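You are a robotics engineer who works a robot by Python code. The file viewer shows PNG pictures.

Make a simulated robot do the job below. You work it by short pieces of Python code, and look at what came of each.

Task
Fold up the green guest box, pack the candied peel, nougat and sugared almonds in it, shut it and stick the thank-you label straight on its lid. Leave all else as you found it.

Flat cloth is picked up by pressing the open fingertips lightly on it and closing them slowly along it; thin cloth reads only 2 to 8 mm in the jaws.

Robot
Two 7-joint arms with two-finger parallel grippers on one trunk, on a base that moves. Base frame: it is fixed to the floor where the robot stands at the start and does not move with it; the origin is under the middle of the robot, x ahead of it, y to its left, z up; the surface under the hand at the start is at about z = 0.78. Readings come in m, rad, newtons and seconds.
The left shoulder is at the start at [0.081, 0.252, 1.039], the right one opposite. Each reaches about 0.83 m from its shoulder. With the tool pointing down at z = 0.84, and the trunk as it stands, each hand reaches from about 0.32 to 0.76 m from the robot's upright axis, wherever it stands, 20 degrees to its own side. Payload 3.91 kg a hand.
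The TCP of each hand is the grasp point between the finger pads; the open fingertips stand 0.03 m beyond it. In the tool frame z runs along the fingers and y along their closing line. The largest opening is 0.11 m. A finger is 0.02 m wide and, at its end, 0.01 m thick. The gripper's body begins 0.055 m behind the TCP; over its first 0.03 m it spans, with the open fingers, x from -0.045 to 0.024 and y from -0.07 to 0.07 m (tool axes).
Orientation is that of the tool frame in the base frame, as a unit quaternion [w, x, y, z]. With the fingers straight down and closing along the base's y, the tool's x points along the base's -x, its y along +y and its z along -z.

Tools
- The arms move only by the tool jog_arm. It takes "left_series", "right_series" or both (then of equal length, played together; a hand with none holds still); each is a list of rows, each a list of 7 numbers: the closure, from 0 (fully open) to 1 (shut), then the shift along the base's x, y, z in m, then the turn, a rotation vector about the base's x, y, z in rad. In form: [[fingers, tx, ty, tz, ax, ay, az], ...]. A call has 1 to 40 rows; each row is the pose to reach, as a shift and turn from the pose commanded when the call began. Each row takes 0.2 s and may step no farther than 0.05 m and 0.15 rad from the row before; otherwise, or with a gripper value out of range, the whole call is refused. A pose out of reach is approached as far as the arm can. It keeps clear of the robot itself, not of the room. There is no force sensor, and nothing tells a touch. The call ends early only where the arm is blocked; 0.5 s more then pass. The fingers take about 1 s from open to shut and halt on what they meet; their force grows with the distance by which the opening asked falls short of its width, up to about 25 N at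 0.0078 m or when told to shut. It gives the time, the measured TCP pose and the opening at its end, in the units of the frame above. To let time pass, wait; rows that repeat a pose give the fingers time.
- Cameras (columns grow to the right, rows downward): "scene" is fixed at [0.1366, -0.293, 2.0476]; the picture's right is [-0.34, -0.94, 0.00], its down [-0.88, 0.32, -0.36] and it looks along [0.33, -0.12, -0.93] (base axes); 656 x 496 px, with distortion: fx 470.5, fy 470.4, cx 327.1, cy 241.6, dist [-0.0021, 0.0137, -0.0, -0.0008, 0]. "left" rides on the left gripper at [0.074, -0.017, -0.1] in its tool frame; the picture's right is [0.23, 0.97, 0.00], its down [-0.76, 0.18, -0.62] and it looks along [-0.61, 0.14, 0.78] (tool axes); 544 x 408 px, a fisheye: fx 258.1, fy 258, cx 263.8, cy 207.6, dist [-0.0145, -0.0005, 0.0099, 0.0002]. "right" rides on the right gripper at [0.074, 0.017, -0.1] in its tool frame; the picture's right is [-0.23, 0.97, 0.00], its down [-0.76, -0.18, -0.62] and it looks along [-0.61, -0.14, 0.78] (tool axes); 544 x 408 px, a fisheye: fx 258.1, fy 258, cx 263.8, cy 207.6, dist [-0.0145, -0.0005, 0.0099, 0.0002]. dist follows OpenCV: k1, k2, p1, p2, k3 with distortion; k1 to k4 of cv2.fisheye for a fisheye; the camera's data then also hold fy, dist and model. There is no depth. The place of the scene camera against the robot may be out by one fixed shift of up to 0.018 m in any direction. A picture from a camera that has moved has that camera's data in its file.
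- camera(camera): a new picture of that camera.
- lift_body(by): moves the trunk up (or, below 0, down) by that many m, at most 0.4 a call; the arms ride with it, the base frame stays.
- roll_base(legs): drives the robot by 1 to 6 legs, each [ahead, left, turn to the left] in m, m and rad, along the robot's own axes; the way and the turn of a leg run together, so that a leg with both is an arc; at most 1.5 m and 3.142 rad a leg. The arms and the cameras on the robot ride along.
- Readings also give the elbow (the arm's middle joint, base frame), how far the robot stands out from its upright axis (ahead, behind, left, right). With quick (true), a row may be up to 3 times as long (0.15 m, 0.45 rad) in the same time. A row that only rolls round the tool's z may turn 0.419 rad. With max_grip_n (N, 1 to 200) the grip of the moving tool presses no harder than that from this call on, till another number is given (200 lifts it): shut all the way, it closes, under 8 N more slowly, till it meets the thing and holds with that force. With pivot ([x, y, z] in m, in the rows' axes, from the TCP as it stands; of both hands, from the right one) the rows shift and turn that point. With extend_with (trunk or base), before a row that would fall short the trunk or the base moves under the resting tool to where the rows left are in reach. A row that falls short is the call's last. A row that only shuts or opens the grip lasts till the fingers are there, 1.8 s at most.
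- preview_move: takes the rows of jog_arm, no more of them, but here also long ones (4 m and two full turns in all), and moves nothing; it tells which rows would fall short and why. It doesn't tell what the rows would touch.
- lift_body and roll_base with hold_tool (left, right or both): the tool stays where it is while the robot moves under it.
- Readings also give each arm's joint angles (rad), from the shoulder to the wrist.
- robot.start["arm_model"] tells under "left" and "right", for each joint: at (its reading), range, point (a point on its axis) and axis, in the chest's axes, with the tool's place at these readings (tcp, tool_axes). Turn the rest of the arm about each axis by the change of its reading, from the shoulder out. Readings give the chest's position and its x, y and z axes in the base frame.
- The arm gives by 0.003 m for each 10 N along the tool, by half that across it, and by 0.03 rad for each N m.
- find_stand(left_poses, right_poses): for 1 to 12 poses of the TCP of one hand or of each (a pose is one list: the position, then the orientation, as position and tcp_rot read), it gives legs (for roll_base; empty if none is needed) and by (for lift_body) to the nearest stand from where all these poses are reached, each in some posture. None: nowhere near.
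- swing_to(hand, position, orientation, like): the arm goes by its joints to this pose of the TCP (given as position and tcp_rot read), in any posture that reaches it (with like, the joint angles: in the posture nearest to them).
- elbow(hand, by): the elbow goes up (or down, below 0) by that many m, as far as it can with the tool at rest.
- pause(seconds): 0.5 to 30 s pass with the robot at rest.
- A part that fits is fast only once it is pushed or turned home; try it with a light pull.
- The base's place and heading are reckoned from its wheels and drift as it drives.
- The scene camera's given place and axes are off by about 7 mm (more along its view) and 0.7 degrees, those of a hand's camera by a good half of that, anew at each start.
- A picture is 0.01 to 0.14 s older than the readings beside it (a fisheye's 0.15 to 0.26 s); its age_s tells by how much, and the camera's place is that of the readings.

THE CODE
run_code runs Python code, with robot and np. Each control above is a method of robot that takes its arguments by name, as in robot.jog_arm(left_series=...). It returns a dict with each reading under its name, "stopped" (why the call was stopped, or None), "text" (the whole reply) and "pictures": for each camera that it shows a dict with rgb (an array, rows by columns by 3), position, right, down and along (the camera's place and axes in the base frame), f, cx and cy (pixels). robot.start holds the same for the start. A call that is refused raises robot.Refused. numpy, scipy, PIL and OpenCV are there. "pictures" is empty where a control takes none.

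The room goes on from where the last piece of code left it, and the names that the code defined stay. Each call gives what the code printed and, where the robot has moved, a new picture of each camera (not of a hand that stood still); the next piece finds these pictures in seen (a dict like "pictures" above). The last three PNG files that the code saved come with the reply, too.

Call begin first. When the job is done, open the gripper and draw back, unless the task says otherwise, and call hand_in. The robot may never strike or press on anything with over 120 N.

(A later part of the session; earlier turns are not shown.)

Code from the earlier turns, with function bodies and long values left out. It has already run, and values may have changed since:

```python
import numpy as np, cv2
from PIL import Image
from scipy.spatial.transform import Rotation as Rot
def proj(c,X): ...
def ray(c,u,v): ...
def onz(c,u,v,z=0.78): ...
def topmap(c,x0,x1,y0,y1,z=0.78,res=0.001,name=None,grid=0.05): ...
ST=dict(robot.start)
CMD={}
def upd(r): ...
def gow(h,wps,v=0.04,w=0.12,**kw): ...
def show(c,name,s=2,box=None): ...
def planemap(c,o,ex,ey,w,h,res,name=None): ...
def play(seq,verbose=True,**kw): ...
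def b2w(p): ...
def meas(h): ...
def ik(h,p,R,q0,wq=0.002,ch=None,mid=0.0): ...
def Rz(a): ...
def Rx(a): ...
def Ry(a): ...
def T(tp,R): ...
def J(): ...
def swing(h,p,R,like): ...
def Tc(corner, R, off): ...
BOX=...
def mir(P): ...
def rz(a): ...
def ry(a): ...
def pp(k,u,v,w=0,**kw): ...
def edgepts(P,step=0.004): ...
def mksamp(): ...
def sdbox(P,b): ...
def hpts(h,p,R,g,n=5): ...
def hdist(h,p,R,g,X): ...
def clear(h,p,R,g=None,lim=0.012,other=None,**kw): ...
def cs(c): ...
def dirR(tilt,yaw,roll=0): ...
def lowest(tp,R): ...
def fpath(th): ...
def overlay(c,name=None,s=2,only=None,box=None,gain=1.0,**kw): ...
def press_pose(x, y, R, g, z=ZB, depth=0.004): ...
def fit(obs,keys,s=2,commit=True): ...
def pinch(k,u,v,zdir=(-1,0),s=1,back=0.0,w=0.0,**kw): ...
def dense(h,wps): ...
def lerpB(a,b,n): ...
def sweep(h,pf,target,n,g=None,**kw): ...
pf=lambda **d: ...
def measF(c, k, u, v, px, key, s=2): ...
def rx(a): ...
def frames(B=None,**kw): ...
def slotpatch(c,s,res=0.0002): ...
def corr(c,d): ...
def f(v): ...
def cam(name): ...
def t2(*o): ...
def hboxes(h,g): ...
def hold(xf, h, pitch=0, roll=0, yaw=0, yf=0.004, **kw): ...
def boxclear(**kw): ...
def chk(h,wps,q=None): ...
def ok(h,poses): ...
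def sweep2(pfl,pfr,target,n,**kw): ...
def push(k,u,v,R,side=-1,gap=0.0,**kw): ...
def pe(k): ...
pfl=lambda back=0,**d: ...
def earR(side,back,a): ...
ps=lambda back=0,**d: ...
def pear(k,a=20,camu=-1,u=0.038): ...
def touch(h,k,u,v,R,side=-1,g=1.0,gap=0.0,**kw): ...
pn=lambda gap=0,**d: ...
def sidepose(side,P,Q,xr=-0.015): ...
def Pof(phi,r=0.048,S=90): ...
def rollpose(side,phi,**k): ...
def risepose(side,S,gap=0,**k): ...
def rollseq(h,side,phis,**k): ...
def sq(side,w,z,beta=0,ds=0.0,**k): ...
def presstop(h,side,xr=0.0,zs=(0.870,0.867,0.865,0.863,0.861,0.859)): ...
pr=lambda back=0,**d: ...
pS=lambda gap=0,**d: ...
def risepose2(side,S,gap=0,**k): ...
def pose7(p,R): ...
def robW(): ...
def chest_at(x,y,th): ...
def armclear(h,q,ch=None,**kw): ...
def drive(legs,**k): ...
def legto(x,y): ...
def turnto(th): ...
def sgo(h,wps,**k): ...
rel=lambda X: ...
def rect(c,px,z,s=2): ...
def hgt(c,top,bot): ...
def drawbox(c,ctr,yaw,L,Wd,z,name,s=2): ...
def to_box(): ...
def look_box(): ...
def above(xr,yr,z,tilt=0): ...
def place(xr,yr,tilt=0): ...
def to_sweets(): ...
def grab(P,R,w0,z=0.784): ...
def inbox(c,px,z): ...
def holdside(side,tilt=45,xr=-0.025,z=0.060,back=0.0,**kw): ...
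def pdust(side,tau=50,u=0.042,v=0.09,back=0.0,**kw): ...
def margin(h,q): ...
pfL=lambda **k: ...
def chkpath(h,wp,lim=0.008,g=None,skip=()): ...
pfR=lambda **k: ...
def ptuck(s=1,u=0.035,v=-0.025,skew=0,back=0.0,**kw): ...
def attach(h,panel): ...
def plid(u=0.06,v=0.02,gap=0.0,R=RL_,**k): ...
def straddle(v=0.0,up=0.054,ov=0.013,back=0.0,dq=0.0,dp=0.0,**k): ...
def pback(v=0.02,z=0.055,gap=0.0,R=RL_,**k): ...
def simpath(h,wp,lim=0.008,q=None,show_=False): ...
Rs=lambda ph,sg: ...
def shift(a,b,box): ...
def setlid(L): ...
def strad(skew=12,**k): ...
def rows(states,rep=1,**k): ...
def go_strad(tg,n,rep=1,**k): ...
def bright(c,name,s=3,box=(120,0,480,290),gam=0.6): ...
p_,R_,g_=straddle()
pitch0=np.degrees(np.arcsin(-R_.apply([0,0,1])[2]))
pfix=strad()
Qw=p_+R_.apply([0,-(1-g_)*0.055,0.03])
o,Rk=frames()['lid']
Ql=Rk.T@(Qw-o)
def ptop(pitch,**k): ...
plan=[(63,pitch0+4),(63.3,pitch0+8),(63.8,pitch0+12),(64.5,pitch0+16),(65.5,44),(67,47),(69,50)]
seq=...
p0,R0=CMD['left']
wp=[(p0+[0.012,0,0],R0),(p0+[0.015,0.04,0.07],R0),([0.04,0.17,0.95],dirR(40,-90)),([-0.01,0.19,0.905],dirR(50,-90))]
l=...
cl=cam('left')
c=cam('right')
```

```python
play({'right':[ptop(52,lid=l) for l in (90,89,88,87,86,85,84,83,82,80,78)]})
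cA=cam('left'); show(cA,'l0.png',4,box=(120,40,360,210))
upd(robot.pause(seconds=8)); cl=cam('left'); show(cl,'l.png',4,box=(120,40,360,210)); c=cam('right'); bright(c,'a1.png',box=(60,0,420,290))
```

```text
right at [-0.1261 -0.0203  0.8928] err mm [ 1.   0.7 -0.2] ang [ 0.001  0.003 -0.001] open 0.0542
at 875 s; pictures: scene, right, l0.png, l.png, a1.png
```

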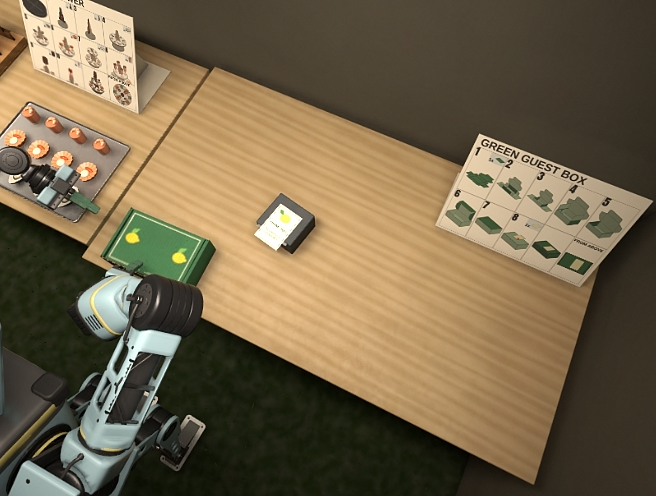

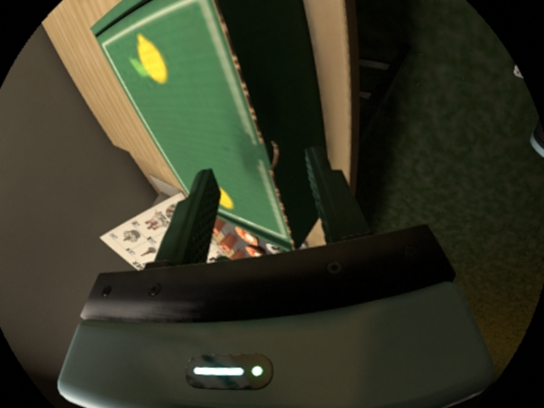

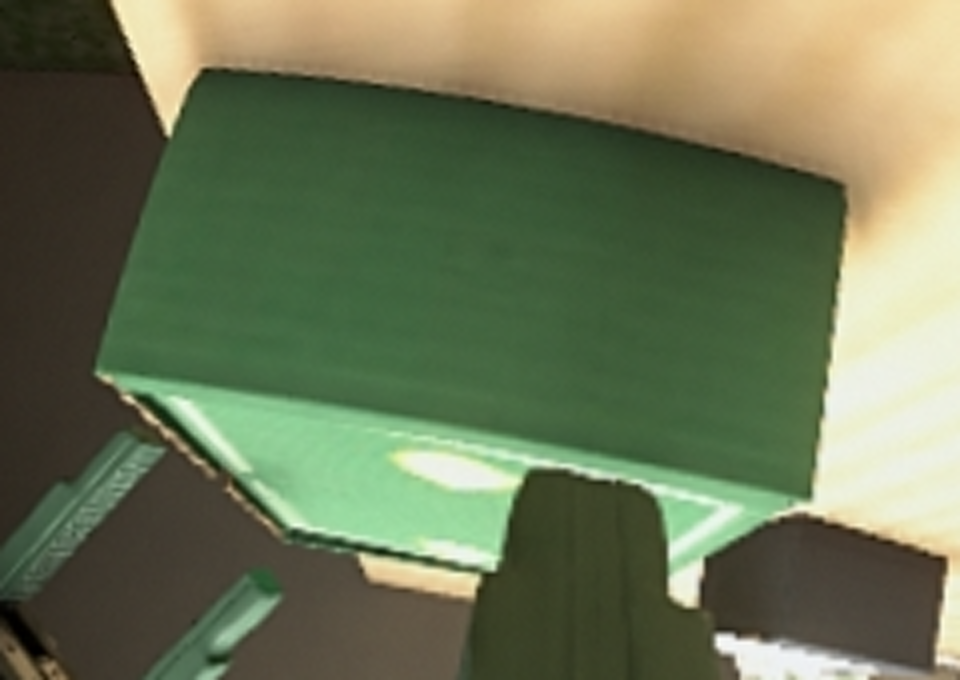

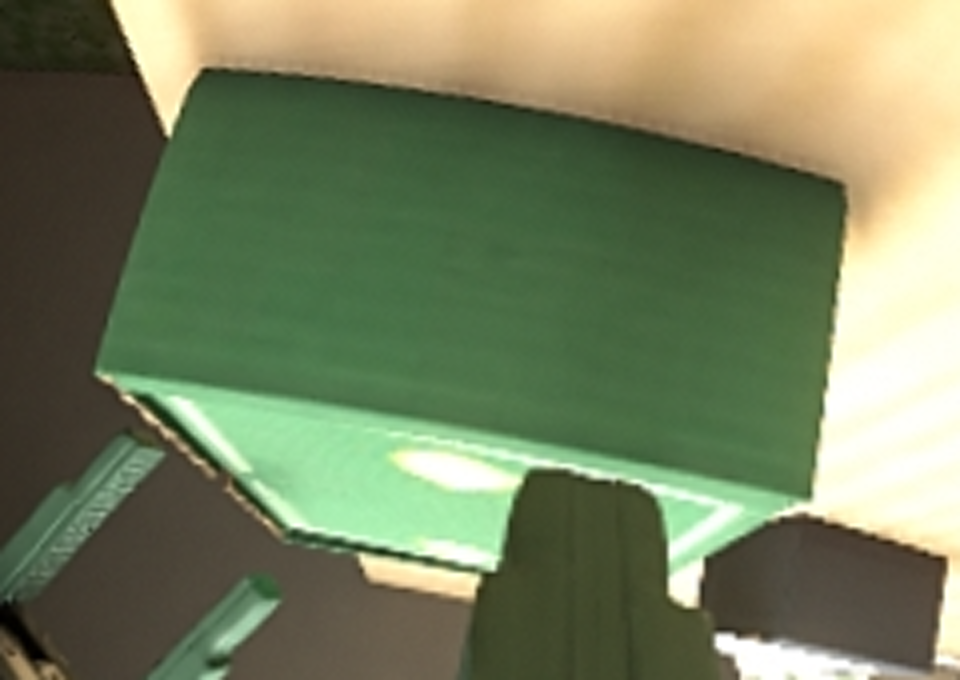

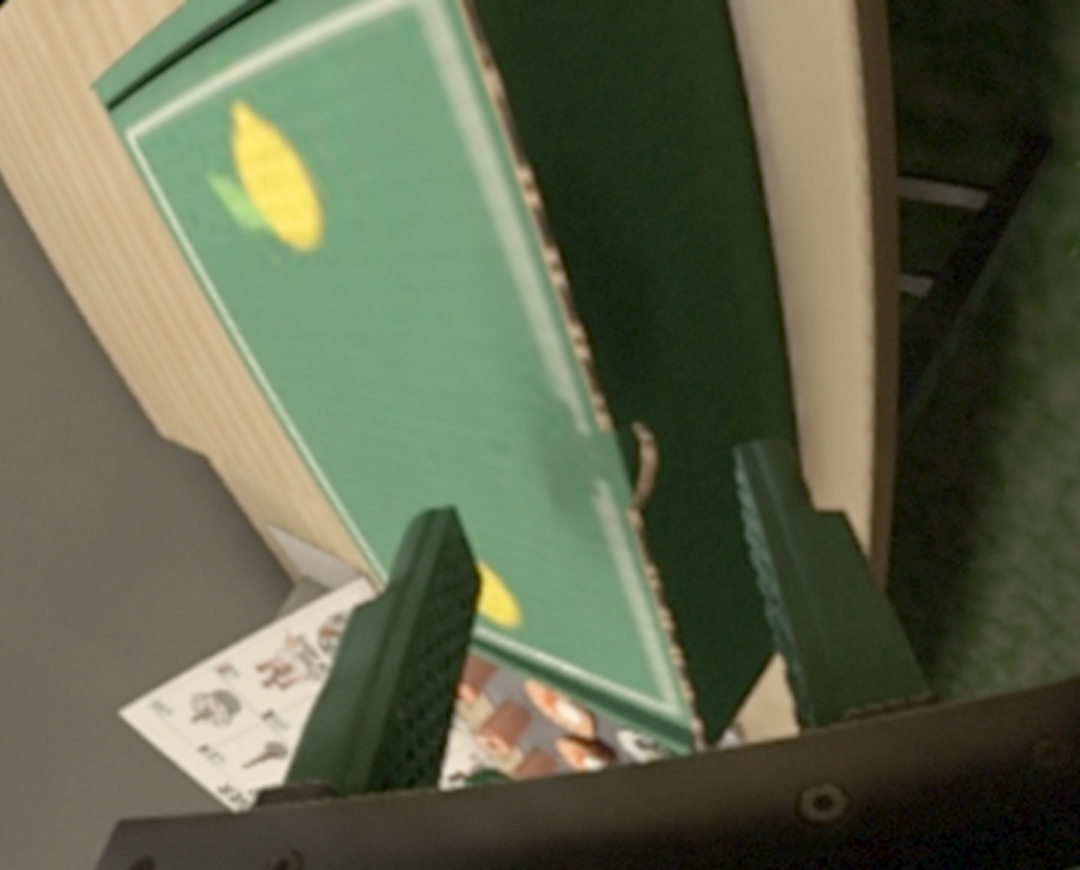

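```python
BOX.update(x=-0.029,lid=90,K=92,tuck=88)
p0,R0=CMD['right']
Rh=lambda pitch,yaw:Rz(yaw)*Ry(-(90-pitch))*dirR(0,90)   # closing in the vertical plane, camera on the right
wp=[(p0+[0.0,0,0.045],R0,1-0.03/0.11),(T([-0.02,-0.16,0.92],Rh(45,10)),Rh(45,10)),(T([0.07,-0.255,0.90],Rh(35,4)),Rh(35,4))]
simpath('right',wp,lim=0.01); sgo('right',wp,v=0.03); print(ST['right_joint angles'],b2w(ST['right_elbow']))
c=cam('right'); bright(c,'a.png',s=2,box=(0,0,544,408),gam=0.8)
wp=[([-0.02,0.15,0.97],dirR(25,-60),0.0),([-0.01,-0.015,0.975],dirR(0,-5))]
simpath('left',wp,lim=0.02); sgo('left',wp,v=0.03)
cl=cam('left'); overlay(cl,'l.png',s=2,only=['lid','SL','SR','F','K','base']); topmap(cl,-0.14,0.09,-0.17,0.14,z=0.859,res=0.0003,name='top.png',grid=0.05)
```

```text
worst joint margin 0.22
right at [ 0.0465 -0.2562  0.9173] err mm [1.  0.5 0.1] ang [-0.003  0.002 -0.001] open 0.0304
[2.25, 0.834, -2.189, 2.023, 0.36, -0.925, 0.171] [-0.2462 -0.5045  1.1701]
worst joint margin 0.46
left at [-0.0101 -0.0161  0.9755] err mm [-0.1 -1.1  0.5] ang [0.    0.004 0.002] open 0.1096
at 881 s; pictures: scene, right, left, a.png, l.png, top.png
```

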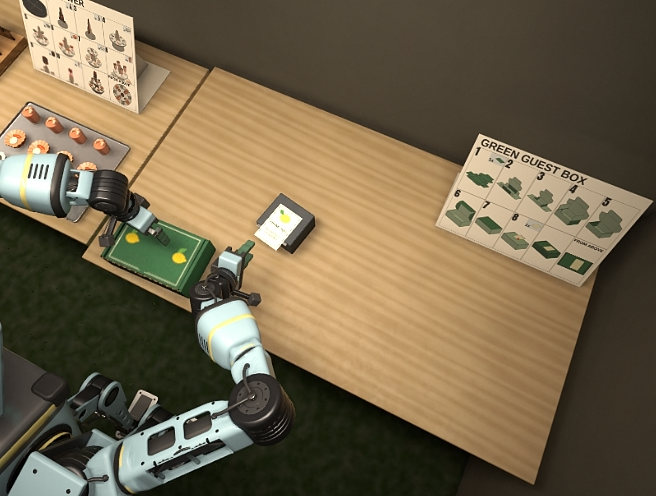

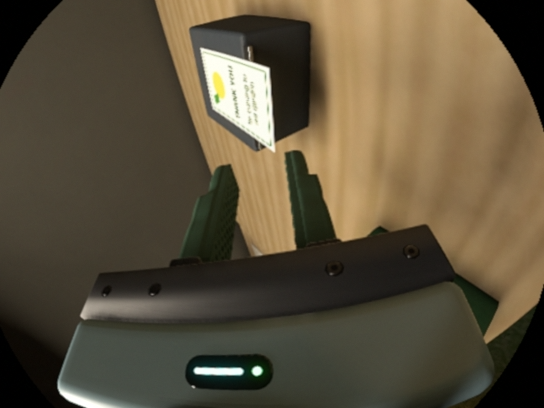

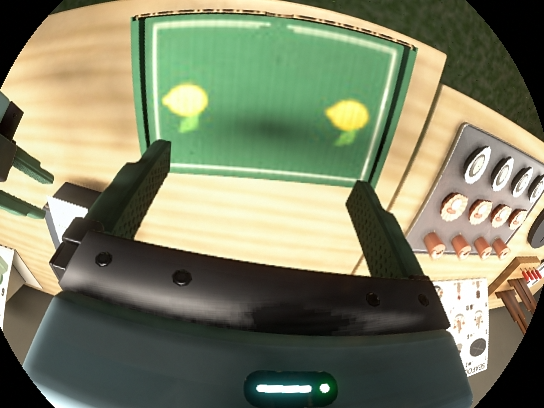

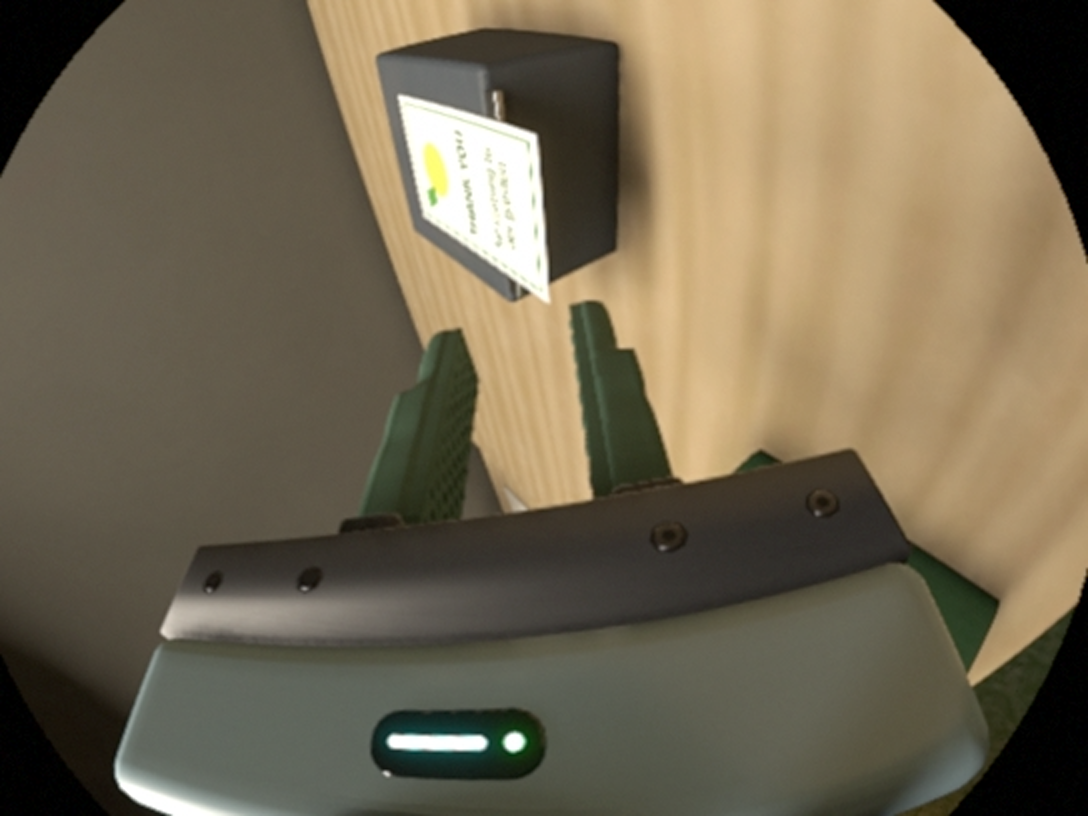

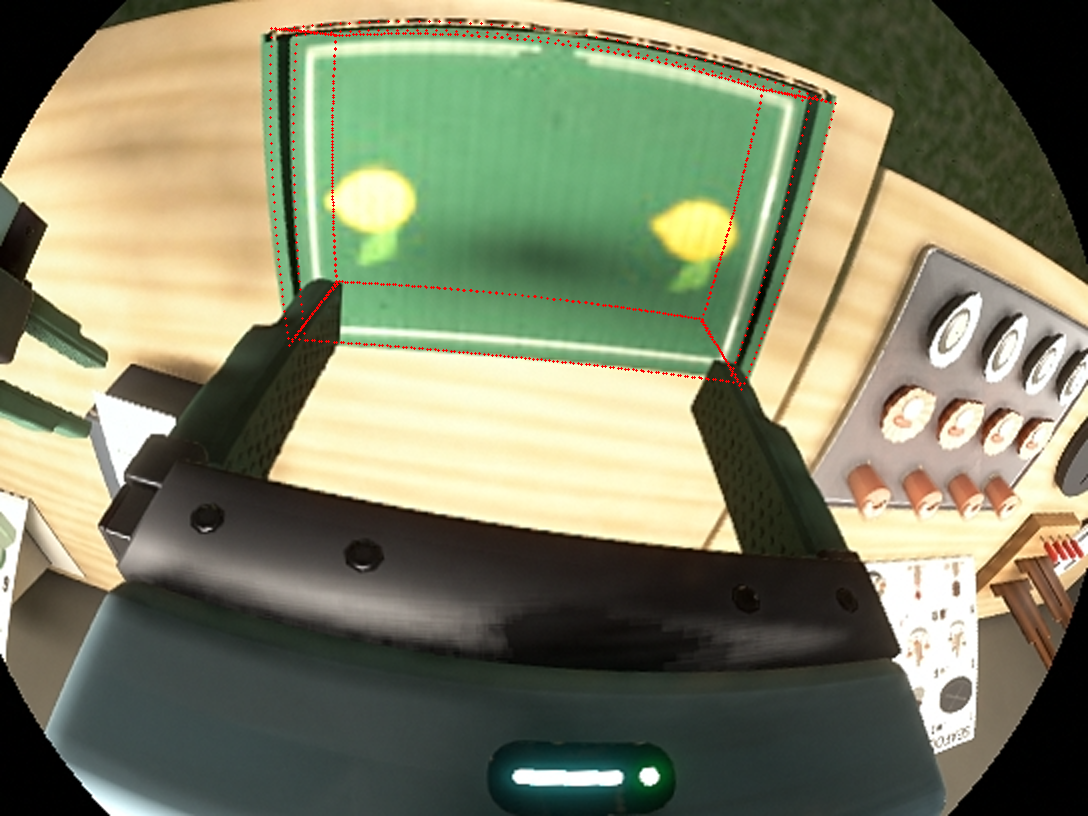

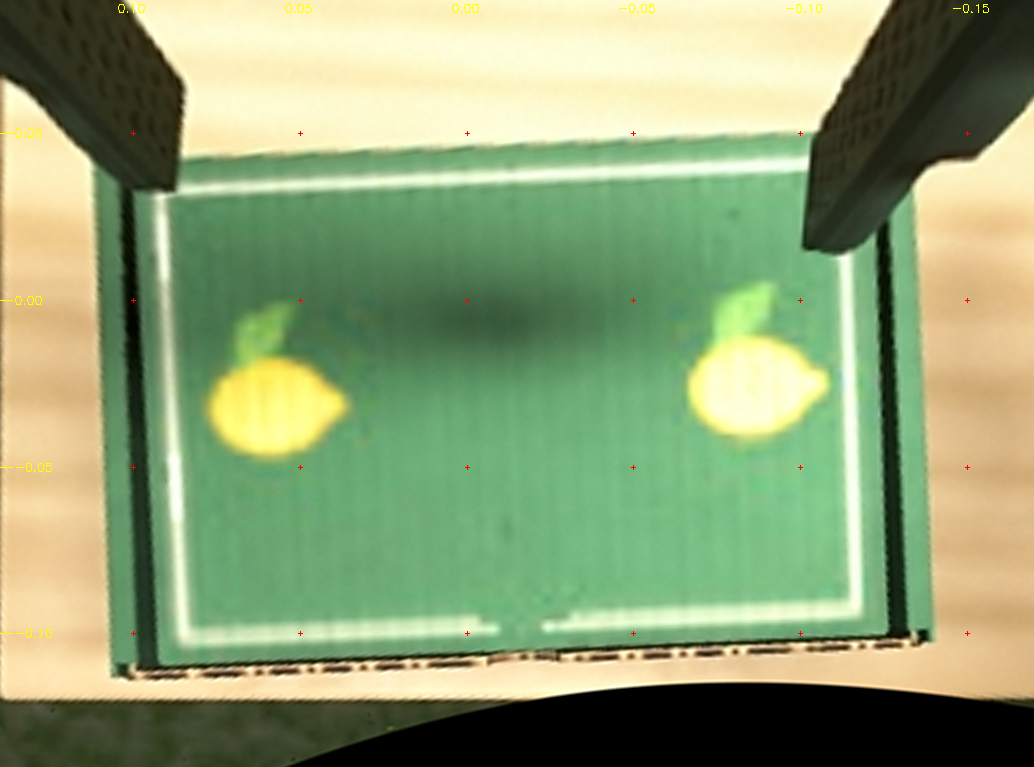

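```python
sc=cam('scene')
A=onz(sc,436,225,0.78); Bc=onz(sc,580,286,0.78); print(A,Bc)
tgt=Bc+(A-Bc)*0.22+[0.02,0,0.06]
def aim(h,pc,tgt,up=[0,0,1]):
    # tool pose whose camera stands at pc and has tgt a little above the picture's middle
    sg=1 if h=='left' else -1; al=np.array([-0.61,0.14*sg,0.78]); dn=np.array([-0.76,0.18*sg,-0.62]); v=al-0.35*dn; v/=np.linalg.norm(v)
    d=np.array(tgt)-pc; d/=np.linalg.norm(d); return d,v
best=[]
q0=np.array(ST['right_joint angles'])
for pc in ([0.06,-0.78,0.97],[0.02,-0.8,0.98],[0.1,-0.72,0.98]):
    pc=np.array(pc); d,v=aim('right',pc,tgt); R0_=Rot.align_vectors([d],[v])[0]
    for a in range(0,360,20):
        R=Rot.from_rotvec(d*np.radians(a))*R0_; p=pc-R.apply([0.074,0.017,-0.1])
        q,e,an,pts=ik('right',p,R,q0,mid=0.003)
        if e<0.002 and an<0.02 and margin('right',q)>0.15 and q[5]<-0.25: best.append((round(np.linalg.norm(q-q0),2),pc,a,p,R,np.round(q,2),np.round(pts[3],2)))
best.sort(key=lambda b:b[0])
for b in best[:6]: print(b[0],b[1],b[2],np.round(b[3],3),b[5],b[6],np.round(b[4].apply([0,0,1]),2))
```

```text
[ 0.4044 -0.6697  0.78  ] [ 0.409  -1.0971  0.78  ]
at 881 s; pictures: none, as the robot has not moved
```

```python
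best=[]
for pc in ([0.0,-0.62,1.0],[-0.03,-0.68,1.0],[0.04,-0.58,1.0],[-0.08,-0.72,1.0]):
    pc=np.array(pc); d,v=aim('right',pc,tgt); R0_=Rot.align_vectors([d],[v])[0]
    for a in range(0,360,20):
        R=Rot.from_rotvec(d*np.radians(a))*R0_; p=pc-R.apply([0.074,0.017,-0.1])
        q,e,an,pts=ik('right',p,R,q0,mid=0.003)
        if e<0.002 and an<0.02 and margin('right',q)>0.15 and q[5]<-0.2: best.append((round(np.linalg.norm(q-q0),2),pc,a,p,R,np.round(q,2),np.round(pts[3],2)))
best.sort(key=lambda b:b[0])
for b in best[:10]: print(b[0],b[1],round(np.linalg.norm(b[1]-tgt),2),b[2],np.round(b[3],3),b[5],b[6],np.round(b[4].apply([0,0,1]),2))
```

```text
0.95 [-0.08 -0.72  1.  ] 0.6 220 [ 0.041 -0.745  0.976] [ 1.99  1.31 -1.83  1.35  0.23 -0.85  0.  ] [-0.37 -0.59  1.12] [ 0.62 -0.72 -0.32]
0.99 [-0.08 -0.72  1.  ] 0.6 240 [ 0.041 -0.751  0.988] [ 2.03  1.32 -1.78  1.32  0.46 -0.8   0.09] [-0.38 -0.59  1.13] [ 0.62 -0.67 -0.42]
1.0 [-0.03 -0.68  1.  ] 0.58 200 [ 0.086 -0.715  0.968] [ 1.97  1.1  -1.86  1.2   0.21 -1.   -0.07] [-0.31 -0.56  1.12] [ 0.55 -0.79 -0.26]
1.0 [-0.03 -0.68  1.  ] 0.58 220 [ 0.088 -0.719  0.98 ] [ 2.01  1.11 -1.81  1.18  0.38 -0.96  0.07] [-0.31 -0.56  1.12] [ 0.53 -0.76 -0.37]
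1.01 [-0.08 -0.72  1.  ] 0.6 200 [ 0.038 -0.742  0.964] [ 1.95  1.3  -1.87  1.36  0.01 -0.88 -0.11] [-0.37 -0.59  1.12] [ 0.64 -0.74 -0.21]
1.04 [ 0.   -0.62  1.  ] 0.6 200 [ 0.112 -0.67   0.974] [ 1.98  0.94 -1.84  1.12  0.33 -1.18  0.03] [-0.27 -0.53  1.12] [ 0.45 -0.84 -0.3 ]
1.04 [ 0.   -0.62  1.  ] 0.6 220 [ 0.112 -0.675  0.986] [ 2.01  0.97 -1.79  1.12  0.46 -1.14  0.22] [-0.28 -0.53  1.13] [ 0.45 -0.8  -0.41]
1.06 [-0.03 -0.68  1.  ] 0.58 240 [ 0.086 -0.727  0.991] [ 2.03  1.14 -1.75  1.15  0.56 -0.91  0.21] [-0.32 -0.56  1.13] [ 0.55 -0.7  -0.47]
1.08 [ 0.   -0.62  1.  ] 0.6 180 [ 0.109 -0.668  0.961] [ 1.95  0.93 -1.9   1.14  0.19 -1.2  -0.16] [-0.27 -0.53  1.11] [ 0.47 -0.86 -0.19]
1.08 [-0.03 -0.68  1.  ] 0.58 180 [ 0.082 -0.715  0.955] [ 1.93  1.1  -1.92  1.21  0.03 -1.01 -0.22] [-0.31 -0.56  1.11] [ 0.59 -0.8  -0.15]
at 881 s; pictures: none, as the robot has not moved
```

```python
sgo('left',[([-0.12,0.2,1.0],dirR(0,-25)),([-0.20,0.40,0.98],dirR(0,-40))],v=0.05)
sgo('right',[(T([0.05,-0.36,0.95],Rh(35,-10)),Rh(35,-10)),(T([0.02,-0.46,0.96],Rh(35,-20)),Rh(35,-20))],v=0.04)
print(ST['stands out'])
drive([legto(-0.544,-0.40)]); drive([legto(-0.44,-0.40)])
q0=np.array(ST['right_joint angles']); best=[]
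for pc in ([0.15,-0.88,0.97],[0.12,-0.92,0.97],[0.12,-0.84,0.97]):
    pc=np.array(pc); d,v=aim('right',pc,tgt); R0_=Rot.align_vectors([d],[v])[0]
    for a in range(0,360,20):
        R=Rot.from_rotvec(d*np.radians(a))*R0_; p=pc-R.apply([0.074,0.017,-0.1])
        q,e,an,pts=ik('right',p,R,q0,mid=0.003)
        if e<0.002 and an<0.02 and margin('right',q)>0.15 and q[5]<-0.2: best.append((round(np.linalg.norm(q-q0),2),pc,a,p,R,np.round(q,2),np.round(pts[3],2)))
best.sort(key=lambda b:b[0])
for b in best[:6]: print(b[0],b[1],round(np.linalg.norm(b[1]-tgt),2),b[2],np.round(b[3],3),b[5],b[6],np.round(b[4].apply([0,0,1]),2))
```

```text
left at [-0.2004  0.4014  0.9809] err mm [-0.4  1.4  0.9] ang [ 0.    -0.002  0.   ] open 0.1096
right at [-0.0022 -0.4523  0.9771] err mm [ 0.9 -0.7 -0.1] ang [ 0.002 -0.002  0.003] open 0.0304
[0.586, 0.291, 0.654, 0.642]
robot [-0.548 -0.39  -0.286] L [-0.1991  0.0267  0.9813] R [-0.0057 -0.8281  0.9767]
robot [-0.439 -0.407 -0.229] L [-0.0929  0.0148  0.9819] R [ 0.1022 -0.8409  0.9767]
0.96 [ 0.12 -0.92  0.97] 0.34 240 [ 0.24  -0.914  0.935] [ 1.97  0.98 -1.82  1.45  0.34 -1.02 -0.  ] [-0.17 -0.92  1.11] [ 0.73 -0.53 -0.44]
1.0 [ 0.12 -0.92  0.97] 0.34 220 [ 0.236 -0.912  0.922] [ 1.94  0.97 -1.87  1.48  0.15 -1.05 -0.16] [-0.17 -0.92  1.1 ] [ 0.77 -0.55 -0.33]
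1.0 [ 0.12 -0.92  0.97] 0.34 260 [ 0.243 -0.921  0.946] [ 1.99  0.99 -1.77  1.41  0.54 -0.97  0.14] [-0.18 -0.92  1.12] [ 0.7  -0.47 -0.53]
1.09 [ 0.12 -0.84  0.97] 0.37 220 [ 0.239 -0.861  0.937] [ 1.98  0.8  -1.84  1.43  0.37 -1.37  0.13] [-0.13 -0.88  1.11] [ 0.61 -0.69 -0.4 ]
1.1 [ 0.12 -0.92  0.97] 0.34 280 [ 0.244 -0.931  0.954] [ 2.01  1.02 -1.72  1.37  0.73 -0.89  0.28] [-0.18 -0.93  1.12] [ 0.69 -0.38 -0.61]
1.12 [ 0.12 -0.92  0.97] 0.34 200 [ 0.23  -0.914  0.91 ] [ 1.9   0.98 -1.93  1.48 -0.04 -1.05 -0.33] [-0.18 -0.92  1.09] [ 0.82 -0.53 -0.23]
at 891 s; pictures: scene, right, left
```

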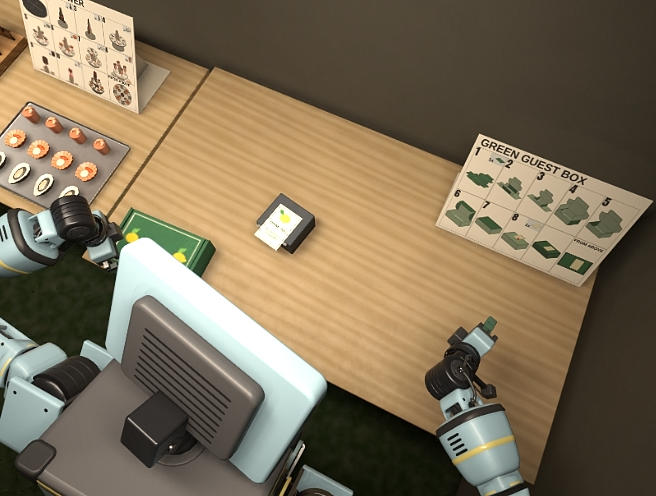

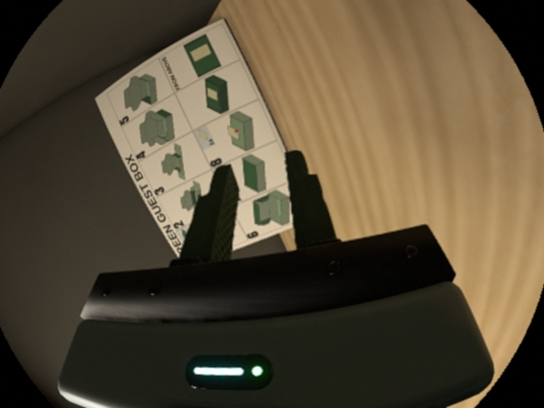

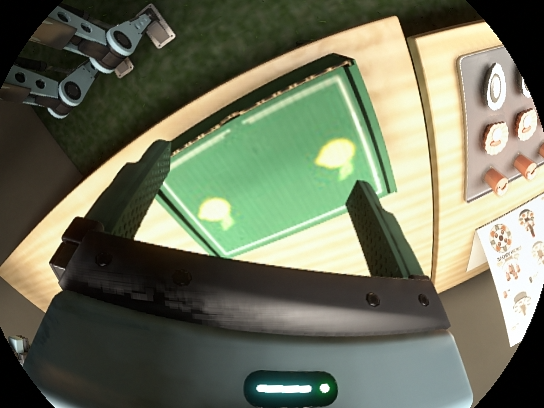

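```python
b=best[0]; p=b[3]+[0.03,0.0,-0.02]; print('tip',p+b[4].apply([0,0,0.03]))
sgo('right',[(p,b[4],0.0)],v=0.03); print(b2w(ST['right_elbow']),ST['stands out'])
cs_=[cam('right') for i in range(3)]
cc=dict(cs_[0]); cc['rgb']=np.mean([k['rgb'] for k in cs_],0).astype(np.uint8)
# card plane: leaning back; top corner from the scene picture
n=(Bc-A)/np.linalg.norm(Bc-A); r=ray(sc,652,201); t=(Bc-sc['position'])@n/(r@n); Tp=sc['position']+t*r; up=(Tp-Bc)/np.linalg.norm(Tp-Bc); print(Tp,up)
im=planemap(cc,Bc-0.30*n+0.17*up,n,-up,0.33,0.19,0.0003)
Image.fromarray(np.clip(im*1.3,0,255).astype(np.uint8)).save('card.png')
```

```text
tip [ 0.2921 -0.9302  0.9014]
right at [ 0.2715 -0.9135  0.9136] err mm [ 1.2  0.8 -0.9] ang [-0.    -0.003 -0.004] open 0.11
[-0.1355 -0.8877  1.1298] [0.77, 0.292, 0.653, 0.553]
[ 0.5599 -1.0955  1.04  ] [0.502  0.0054 0.8649]
at 893 s; pictures: scene, right, card.png
```

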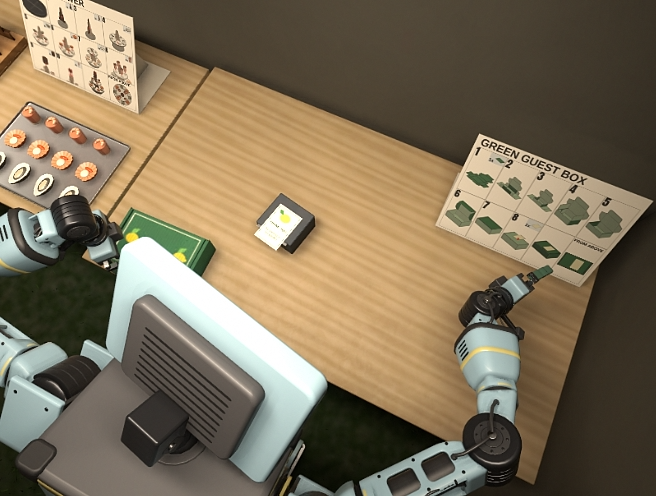

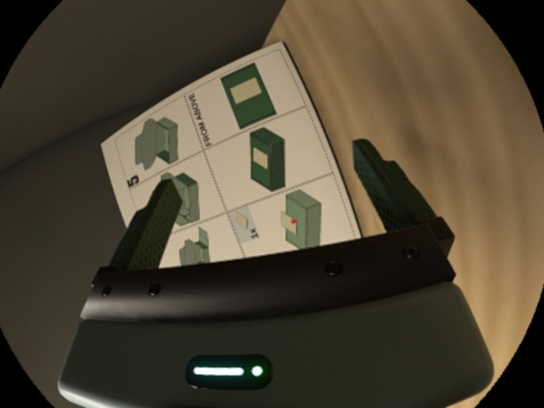

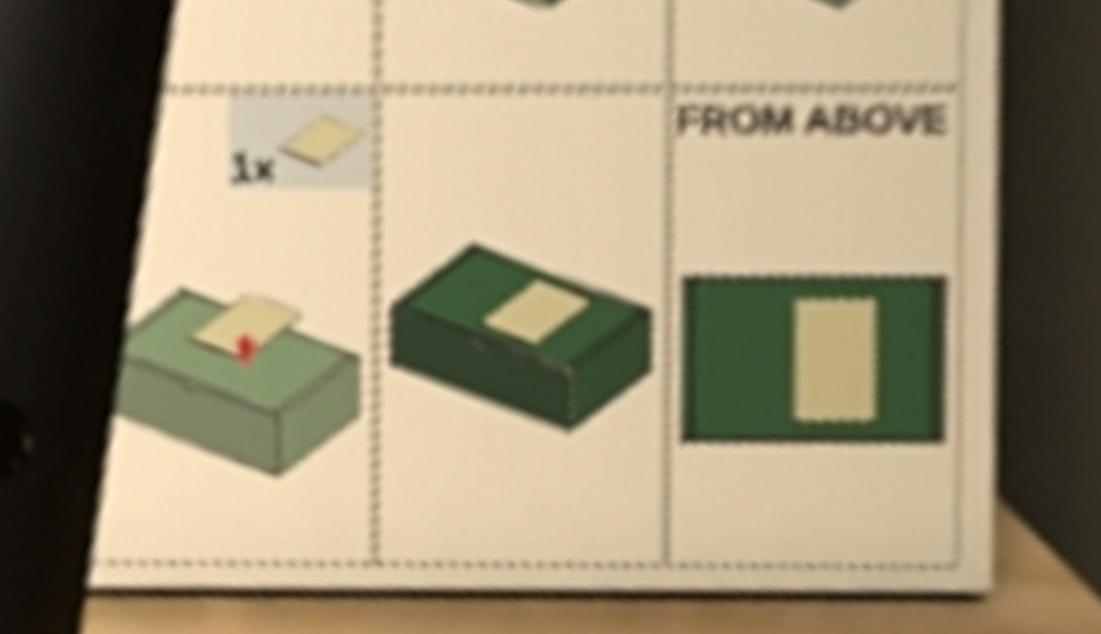

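```python
sgo('right',[(T([0.12,-0.85,0.96],Rh(35,-15)),Rh(35,-15),1-0.03/0.11)],v=0.04)
drive([legto(-0.55,-0.40)]); drive([legto(-0.55,-0.018)])
sgo('right',[(T([0.06,-0.30,0.92],Rh(35,0)),Rh(35,0))],v=0.04); ca=cam('right'); bright(ca,'a.png',s=3,box=(120,0,400,220),gam=0.9)
sgo('right',[(T([0.07,-0.24,0.875],Rh(15,4)),Rh(15,4))],v=0.03); cb=cam('right'); bright(cb,'b.png',s=3,box=(120,0,400,220),gam=0.9)
print(ST['right_joint angles'],b2w(ST['right_elbow']))
sgo('left',[([-0.12,0.2,1.0],dirR(0,-25)),([0.02,-0.08,0.99],dirR(15,-45))],v=0.04)
cl=cam('left'); overlay(cl,'l.png',s=2,only=['lid','SL','SR','F','K','base'],gain=0.8)
```

```text
right at [ 0.0964 -0.8435  0.9759] err mm [ 0.2  0.2 -1.3] ang [-0.004 -0.004 -0.003] open 0.0302
robot [-0.55  -0.402 -0.172] L [-0.2034  0.0208  0.9817] R [-0.0143 -0.8351  0.9762]
robot [-0.546 -0.027 -0.229] L [-0.1998  0.3964  0.9812] R [-0.0095 -0.4595  0.9765]
right at [ 0.037  -0.302   0.9394] err mm [ 1.6 -2.   2.2] ang [-0.    -0.001 -0.   ] open 0.0302
right at [ 0.0429 -0.243   0.8816] err mm [ 1.8 -1.  -1.2] ang [ 0.    -0.005 -0.004] open 0.0302
[1.866, 0.822, -2.026, 1.986, -0.297, -1.138, 0.405] [-0.2455 -0.5084  1.0812]
left at [ 0.0199 -0.0812  0.9886] err mm [-0.1 -1.2 -1.4] ang [0.004 0.001 0.004] open 0.1096
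at 906 s; pictures: scene, right, left, a.png, b.png, l.png
```

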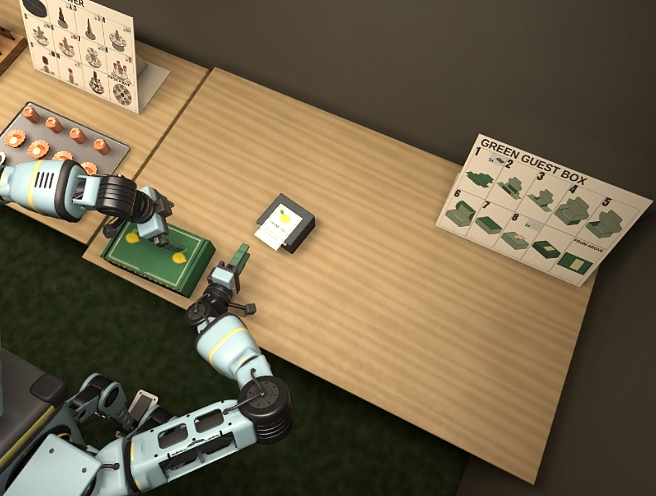

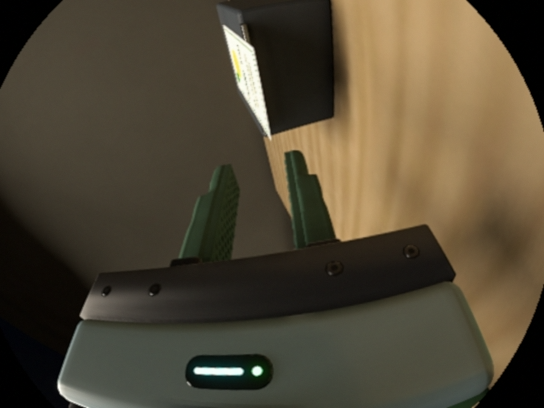

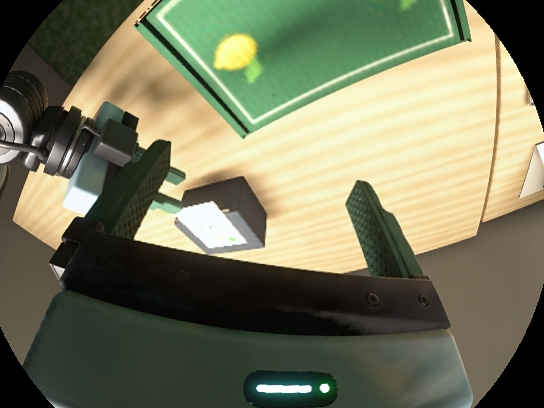

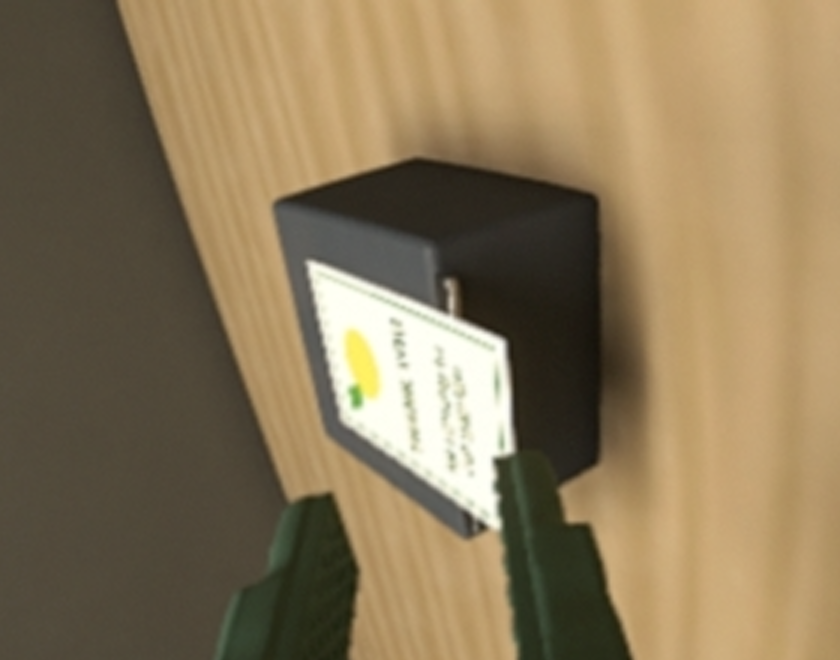

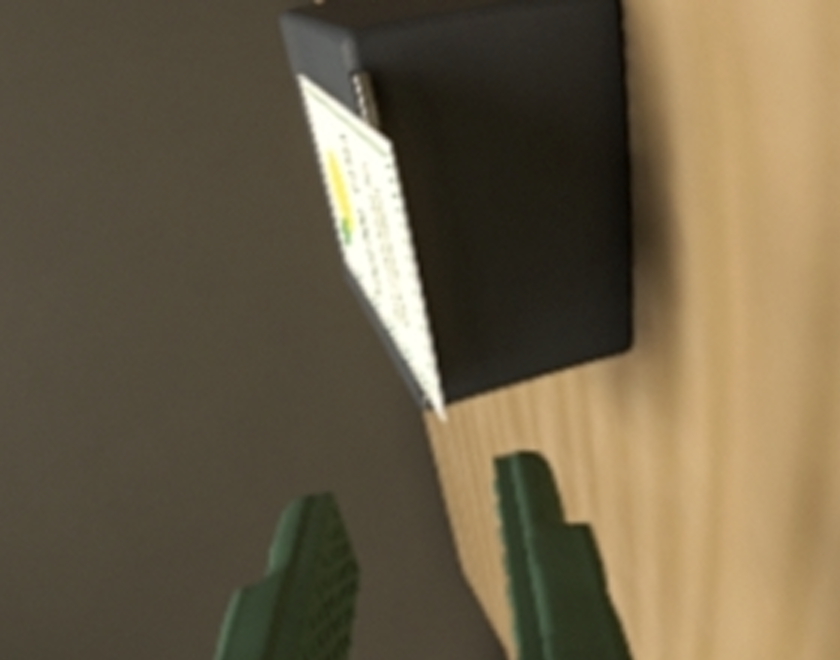

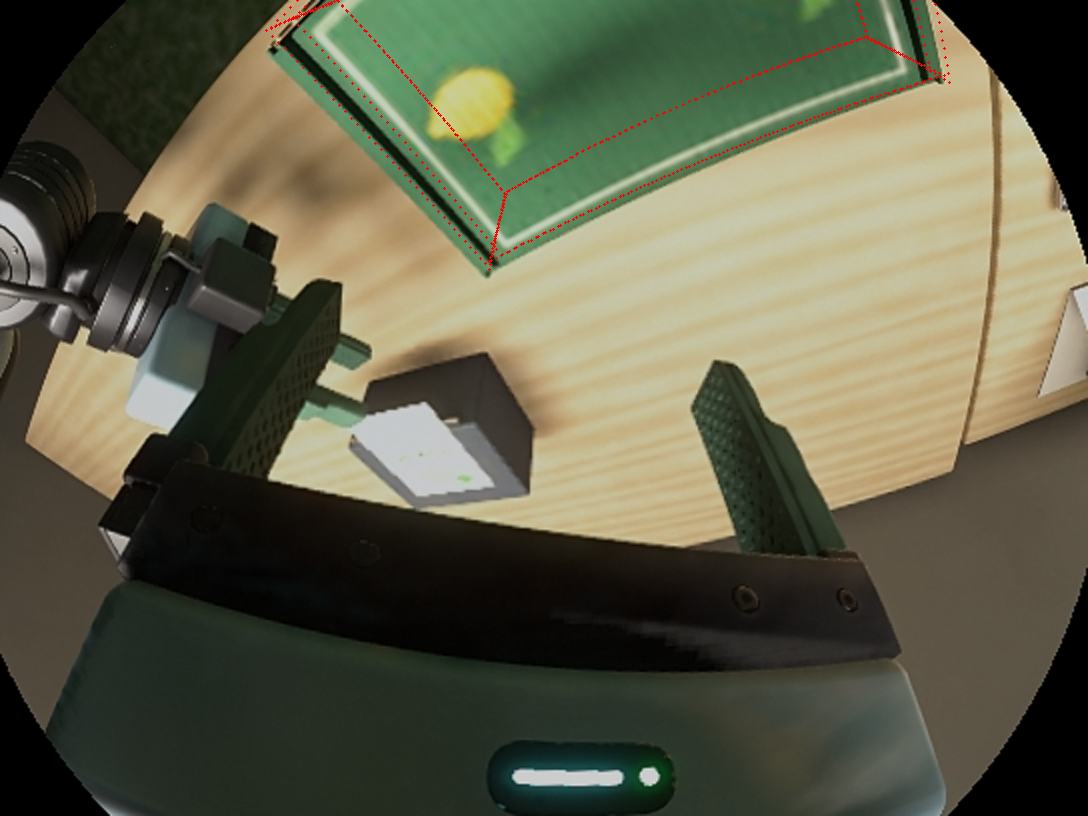

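```python
X0=360
FR_=t2((ca,507+X0,339,3),(cb,390+X0,142,3))
BR_=t2((ca,306+X0,260,3),(cb,298+X0,73,3))
BL_=t2((ca,339+X0,427,3),(cb,345+X0,258,3),(cl,495,487,2))
FL_=t2((cb,446+X0,423,3),(cl,425,403,2))
print('peel edge right end'); PE=t2((ca,455+X0,280,3),(cb,366+X0,73,3))
print('with left cam'); t2((ca,507+X0,339,3),(cb,390+X0,142,3),(cl,351,427,2)); t2((ca,306+X0,260,3),(cb,298+X0,73,3),(cl,421,496,2))
for z in (0.852,0.854,0.856):
    print(z,[np.round(onz(cb,(u+X0+.5)/3-.5,(v+.5)/3-.5,z),4) for u,v in ((390,142),(446,423))],[np.round(onz(ca,(u+X0+.5)/3-.5,(v+.5)/3-.5,z),4) for u,v in ((507,339),(306,260),(339,427))])
```

```text
[ 0.1069 -0.3099  0.8579] [array([-0.1,  0.1]), array([ 0.1, -0.1])]
[ 0.2187 -0.3312  0.8601] [array([ 0. , -0.1]), array([-0. ,  0.2])]
[ 0.233  -0.256   0.8608] [array([ 0.7, -1.5]), array([0. , 1.7]), array([-0.1,  0.8])]
[ 0.1209 -0.2345  0.8579] [array([0.3, 0.1]), array([-0. ,  0.1])]
peel edge right end
[ 0.1295 -0.3253  0.8551] [array([ 0.1, -0.3]), array([-0.1,  0.4])]
with left cam
[ 0.1149 -0.3081  0.8552] [array([-3.1, -0.2]), array([2.1, 0.9]), array([-0.6, -0.9])]
[ 0.2217 -0.3306  0.8585] [array([ 0.3, -0.1]), array([1.4, 0.4]), array([-0.4,  0.9])]
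0.852 [array([ 0.1373, -0.3068,  0.852 ]), array([ 0.155 , -0.2171,  0.852 ])] [array([ 0.1149, -0.3068,  0.852 ]), array([ 0.2378, -0.328 ,  0.852 ]), array([ 0.2591, -0.2437,  0.852 ])]
0.854 [array([ 0.1271, -0.3078,  0.854 ]), array([ 0.1438, -0.2228,  0.854 ])] [array([ 0.1122, -0.3079,  0.854 ]), array([ 0.2331, -0.3287,  0.854 ]), array([ 0.2541, -0.2458,  0.854 ])]
0.856 [array([ 0.1169, -0.3088,  0.856 ]), array([ 0.1327, -0.2286,  0.856 ])] [array([ 0.1095, -0.309 ,  0.856 ]), array([ 0.2285, -0.3295,  0.856 ]), array([ 0.2491, -0.2479,  0.856 ])]
at 906 s; pictures: none, as the robot has not moved
```

```python
LY=-10.8; ax=np.array([np.cos(np.radians(LY)),np.sin(np.radians(LY)),0]); LF=np.array([0.1139,-0.2722,0.858])
Rp=Rh(-0.5,LY+10)
def plab(d,dz=0): return T(LF+d*ax+[0,0,dz],Rp),Rp
CMD['right']=(CMD['right'][0]+[0.0012,-0.001,0],CMD['right'][1])
wp=[(*plab(-0.035,0.006),1-0.022/0.11),plab(-0.012)]
simpath('right',wp+[plab(0.016)],lim=0.012)
assert ok('right',[w[:2] for w in wp]+[plab(0.016)])
gow('right',wp,v=0.015,w=0.08); print(ST['right_joint angles'],b2w(ST['right_elbow']))
def drawpts(c,P,name,s=3,box=(120,0,400,220),gam=0.9,closed=True):
    im=cv2.resize(np.clip((c['rgb']/255.)**gam*255,0,255).astype(np.uint8),None,fx=s,fy=s,interpolation=cv2.INTER_CUBIC)
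    for poly in P:
        poly=np.array(poly); 
        for a,b in zip(poly,np.roll(poly,-1,0)):
            for u,v in (proj(c,np.linspace(a,b,max(2,int(np.linalg.norm(b-a)/0.004))))+.5)*s-.5: cv2.circle(im,(int(round(u)),int(round(v))),1,(255,0,0),-1)
    Image.fromarray(im[box[1]*s:box[3]*s,box[0]*s:box[2]*s]).save(name)
LAB=np.array([FR_,FL_,BL_,BR_])
c=cam('right'); drawpts(c,[LAB],'a.png',s=4,box=(150,20,370,240)); cl=cam('left'); drawpts(cl,[LAB],'l.png',s=4,box=(100,100,320,280),gam=1.3)
```

```text
[ 0.072 -0.27   0.858] [ 1.24  0.77 -1.39  1.71 -0.81 -1.02  0.35] 0.0 {'disp': -7.4}
[ 0.1   -0.275  0.858] [ 1.23  0.73 -1.31  1.61 -0.82 -0.92  0.35] 0.0 {'disp': -20.1}
worst joint margin 0.59
right at [ 0.0714 -0.2686  0.8573] err mm [-0.8  0.9 -0.4] ang [ 0.003 -0.003  0.003] open 0.0223
[1.689, 0.731, -2.023, 1.71, -0.658, -1.257, 0.653] [-0.2408 -0.4822  1.04  ]
at 907 s; pictures: scene, right, a.png, l.png
```

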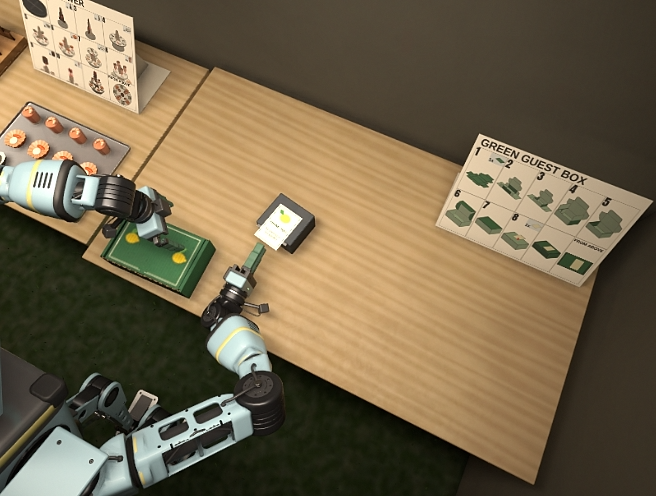

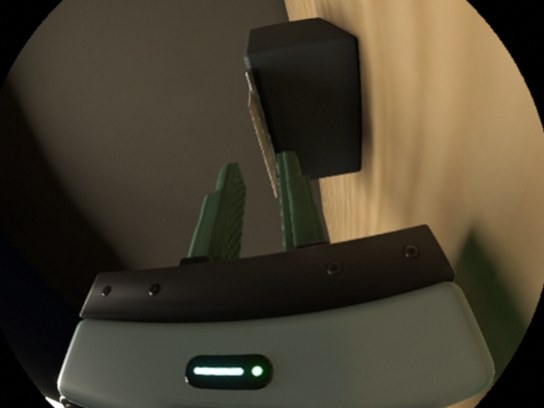

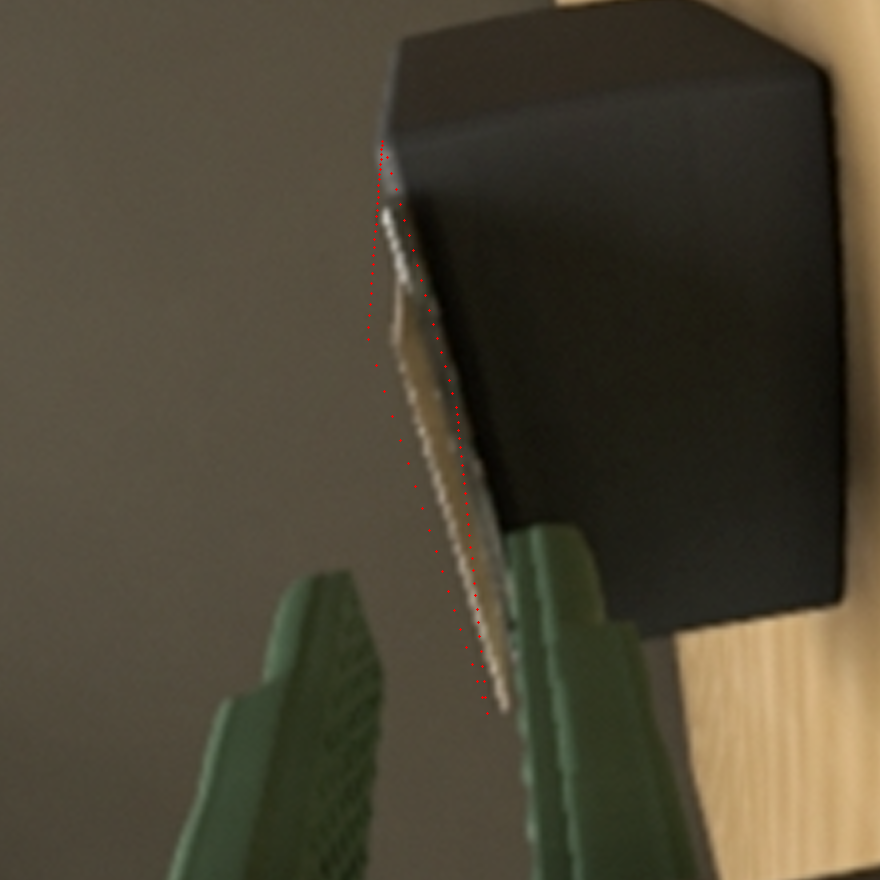

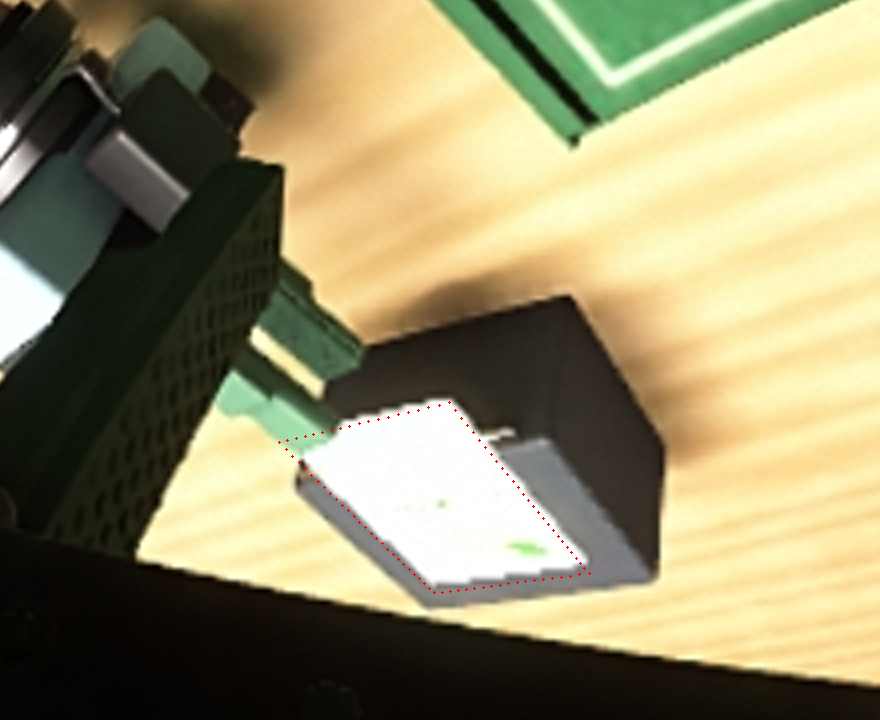

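```python
import inspect
print(meas('left'),meas('right'))
cl=cam('left'); cr=cam('right')
show(cl,'a.png',2); show(cr,'b.png',2)
```

```text
(array([ 0.0206, -0.0795,  0.9902]), Rotation.from_matrix(array([[-0.6859,  0.7039,  0.1847],
                            [ 0.681 ,  0.7103, -0.1779],
                            [-0.2565,  0.0038, -0.9665]]))) (array([ 0.0714, -0.2686,  0.8573]), Rotation.from_matrix(array([[-0.011 ,  0.0118,  0.9999],
                            [-0.9999,  0.0028, -0.011 ],
                            [-0.0029, -0.9999,  0.0118]])))
at 907 s; pictures: a.png, b.png
```

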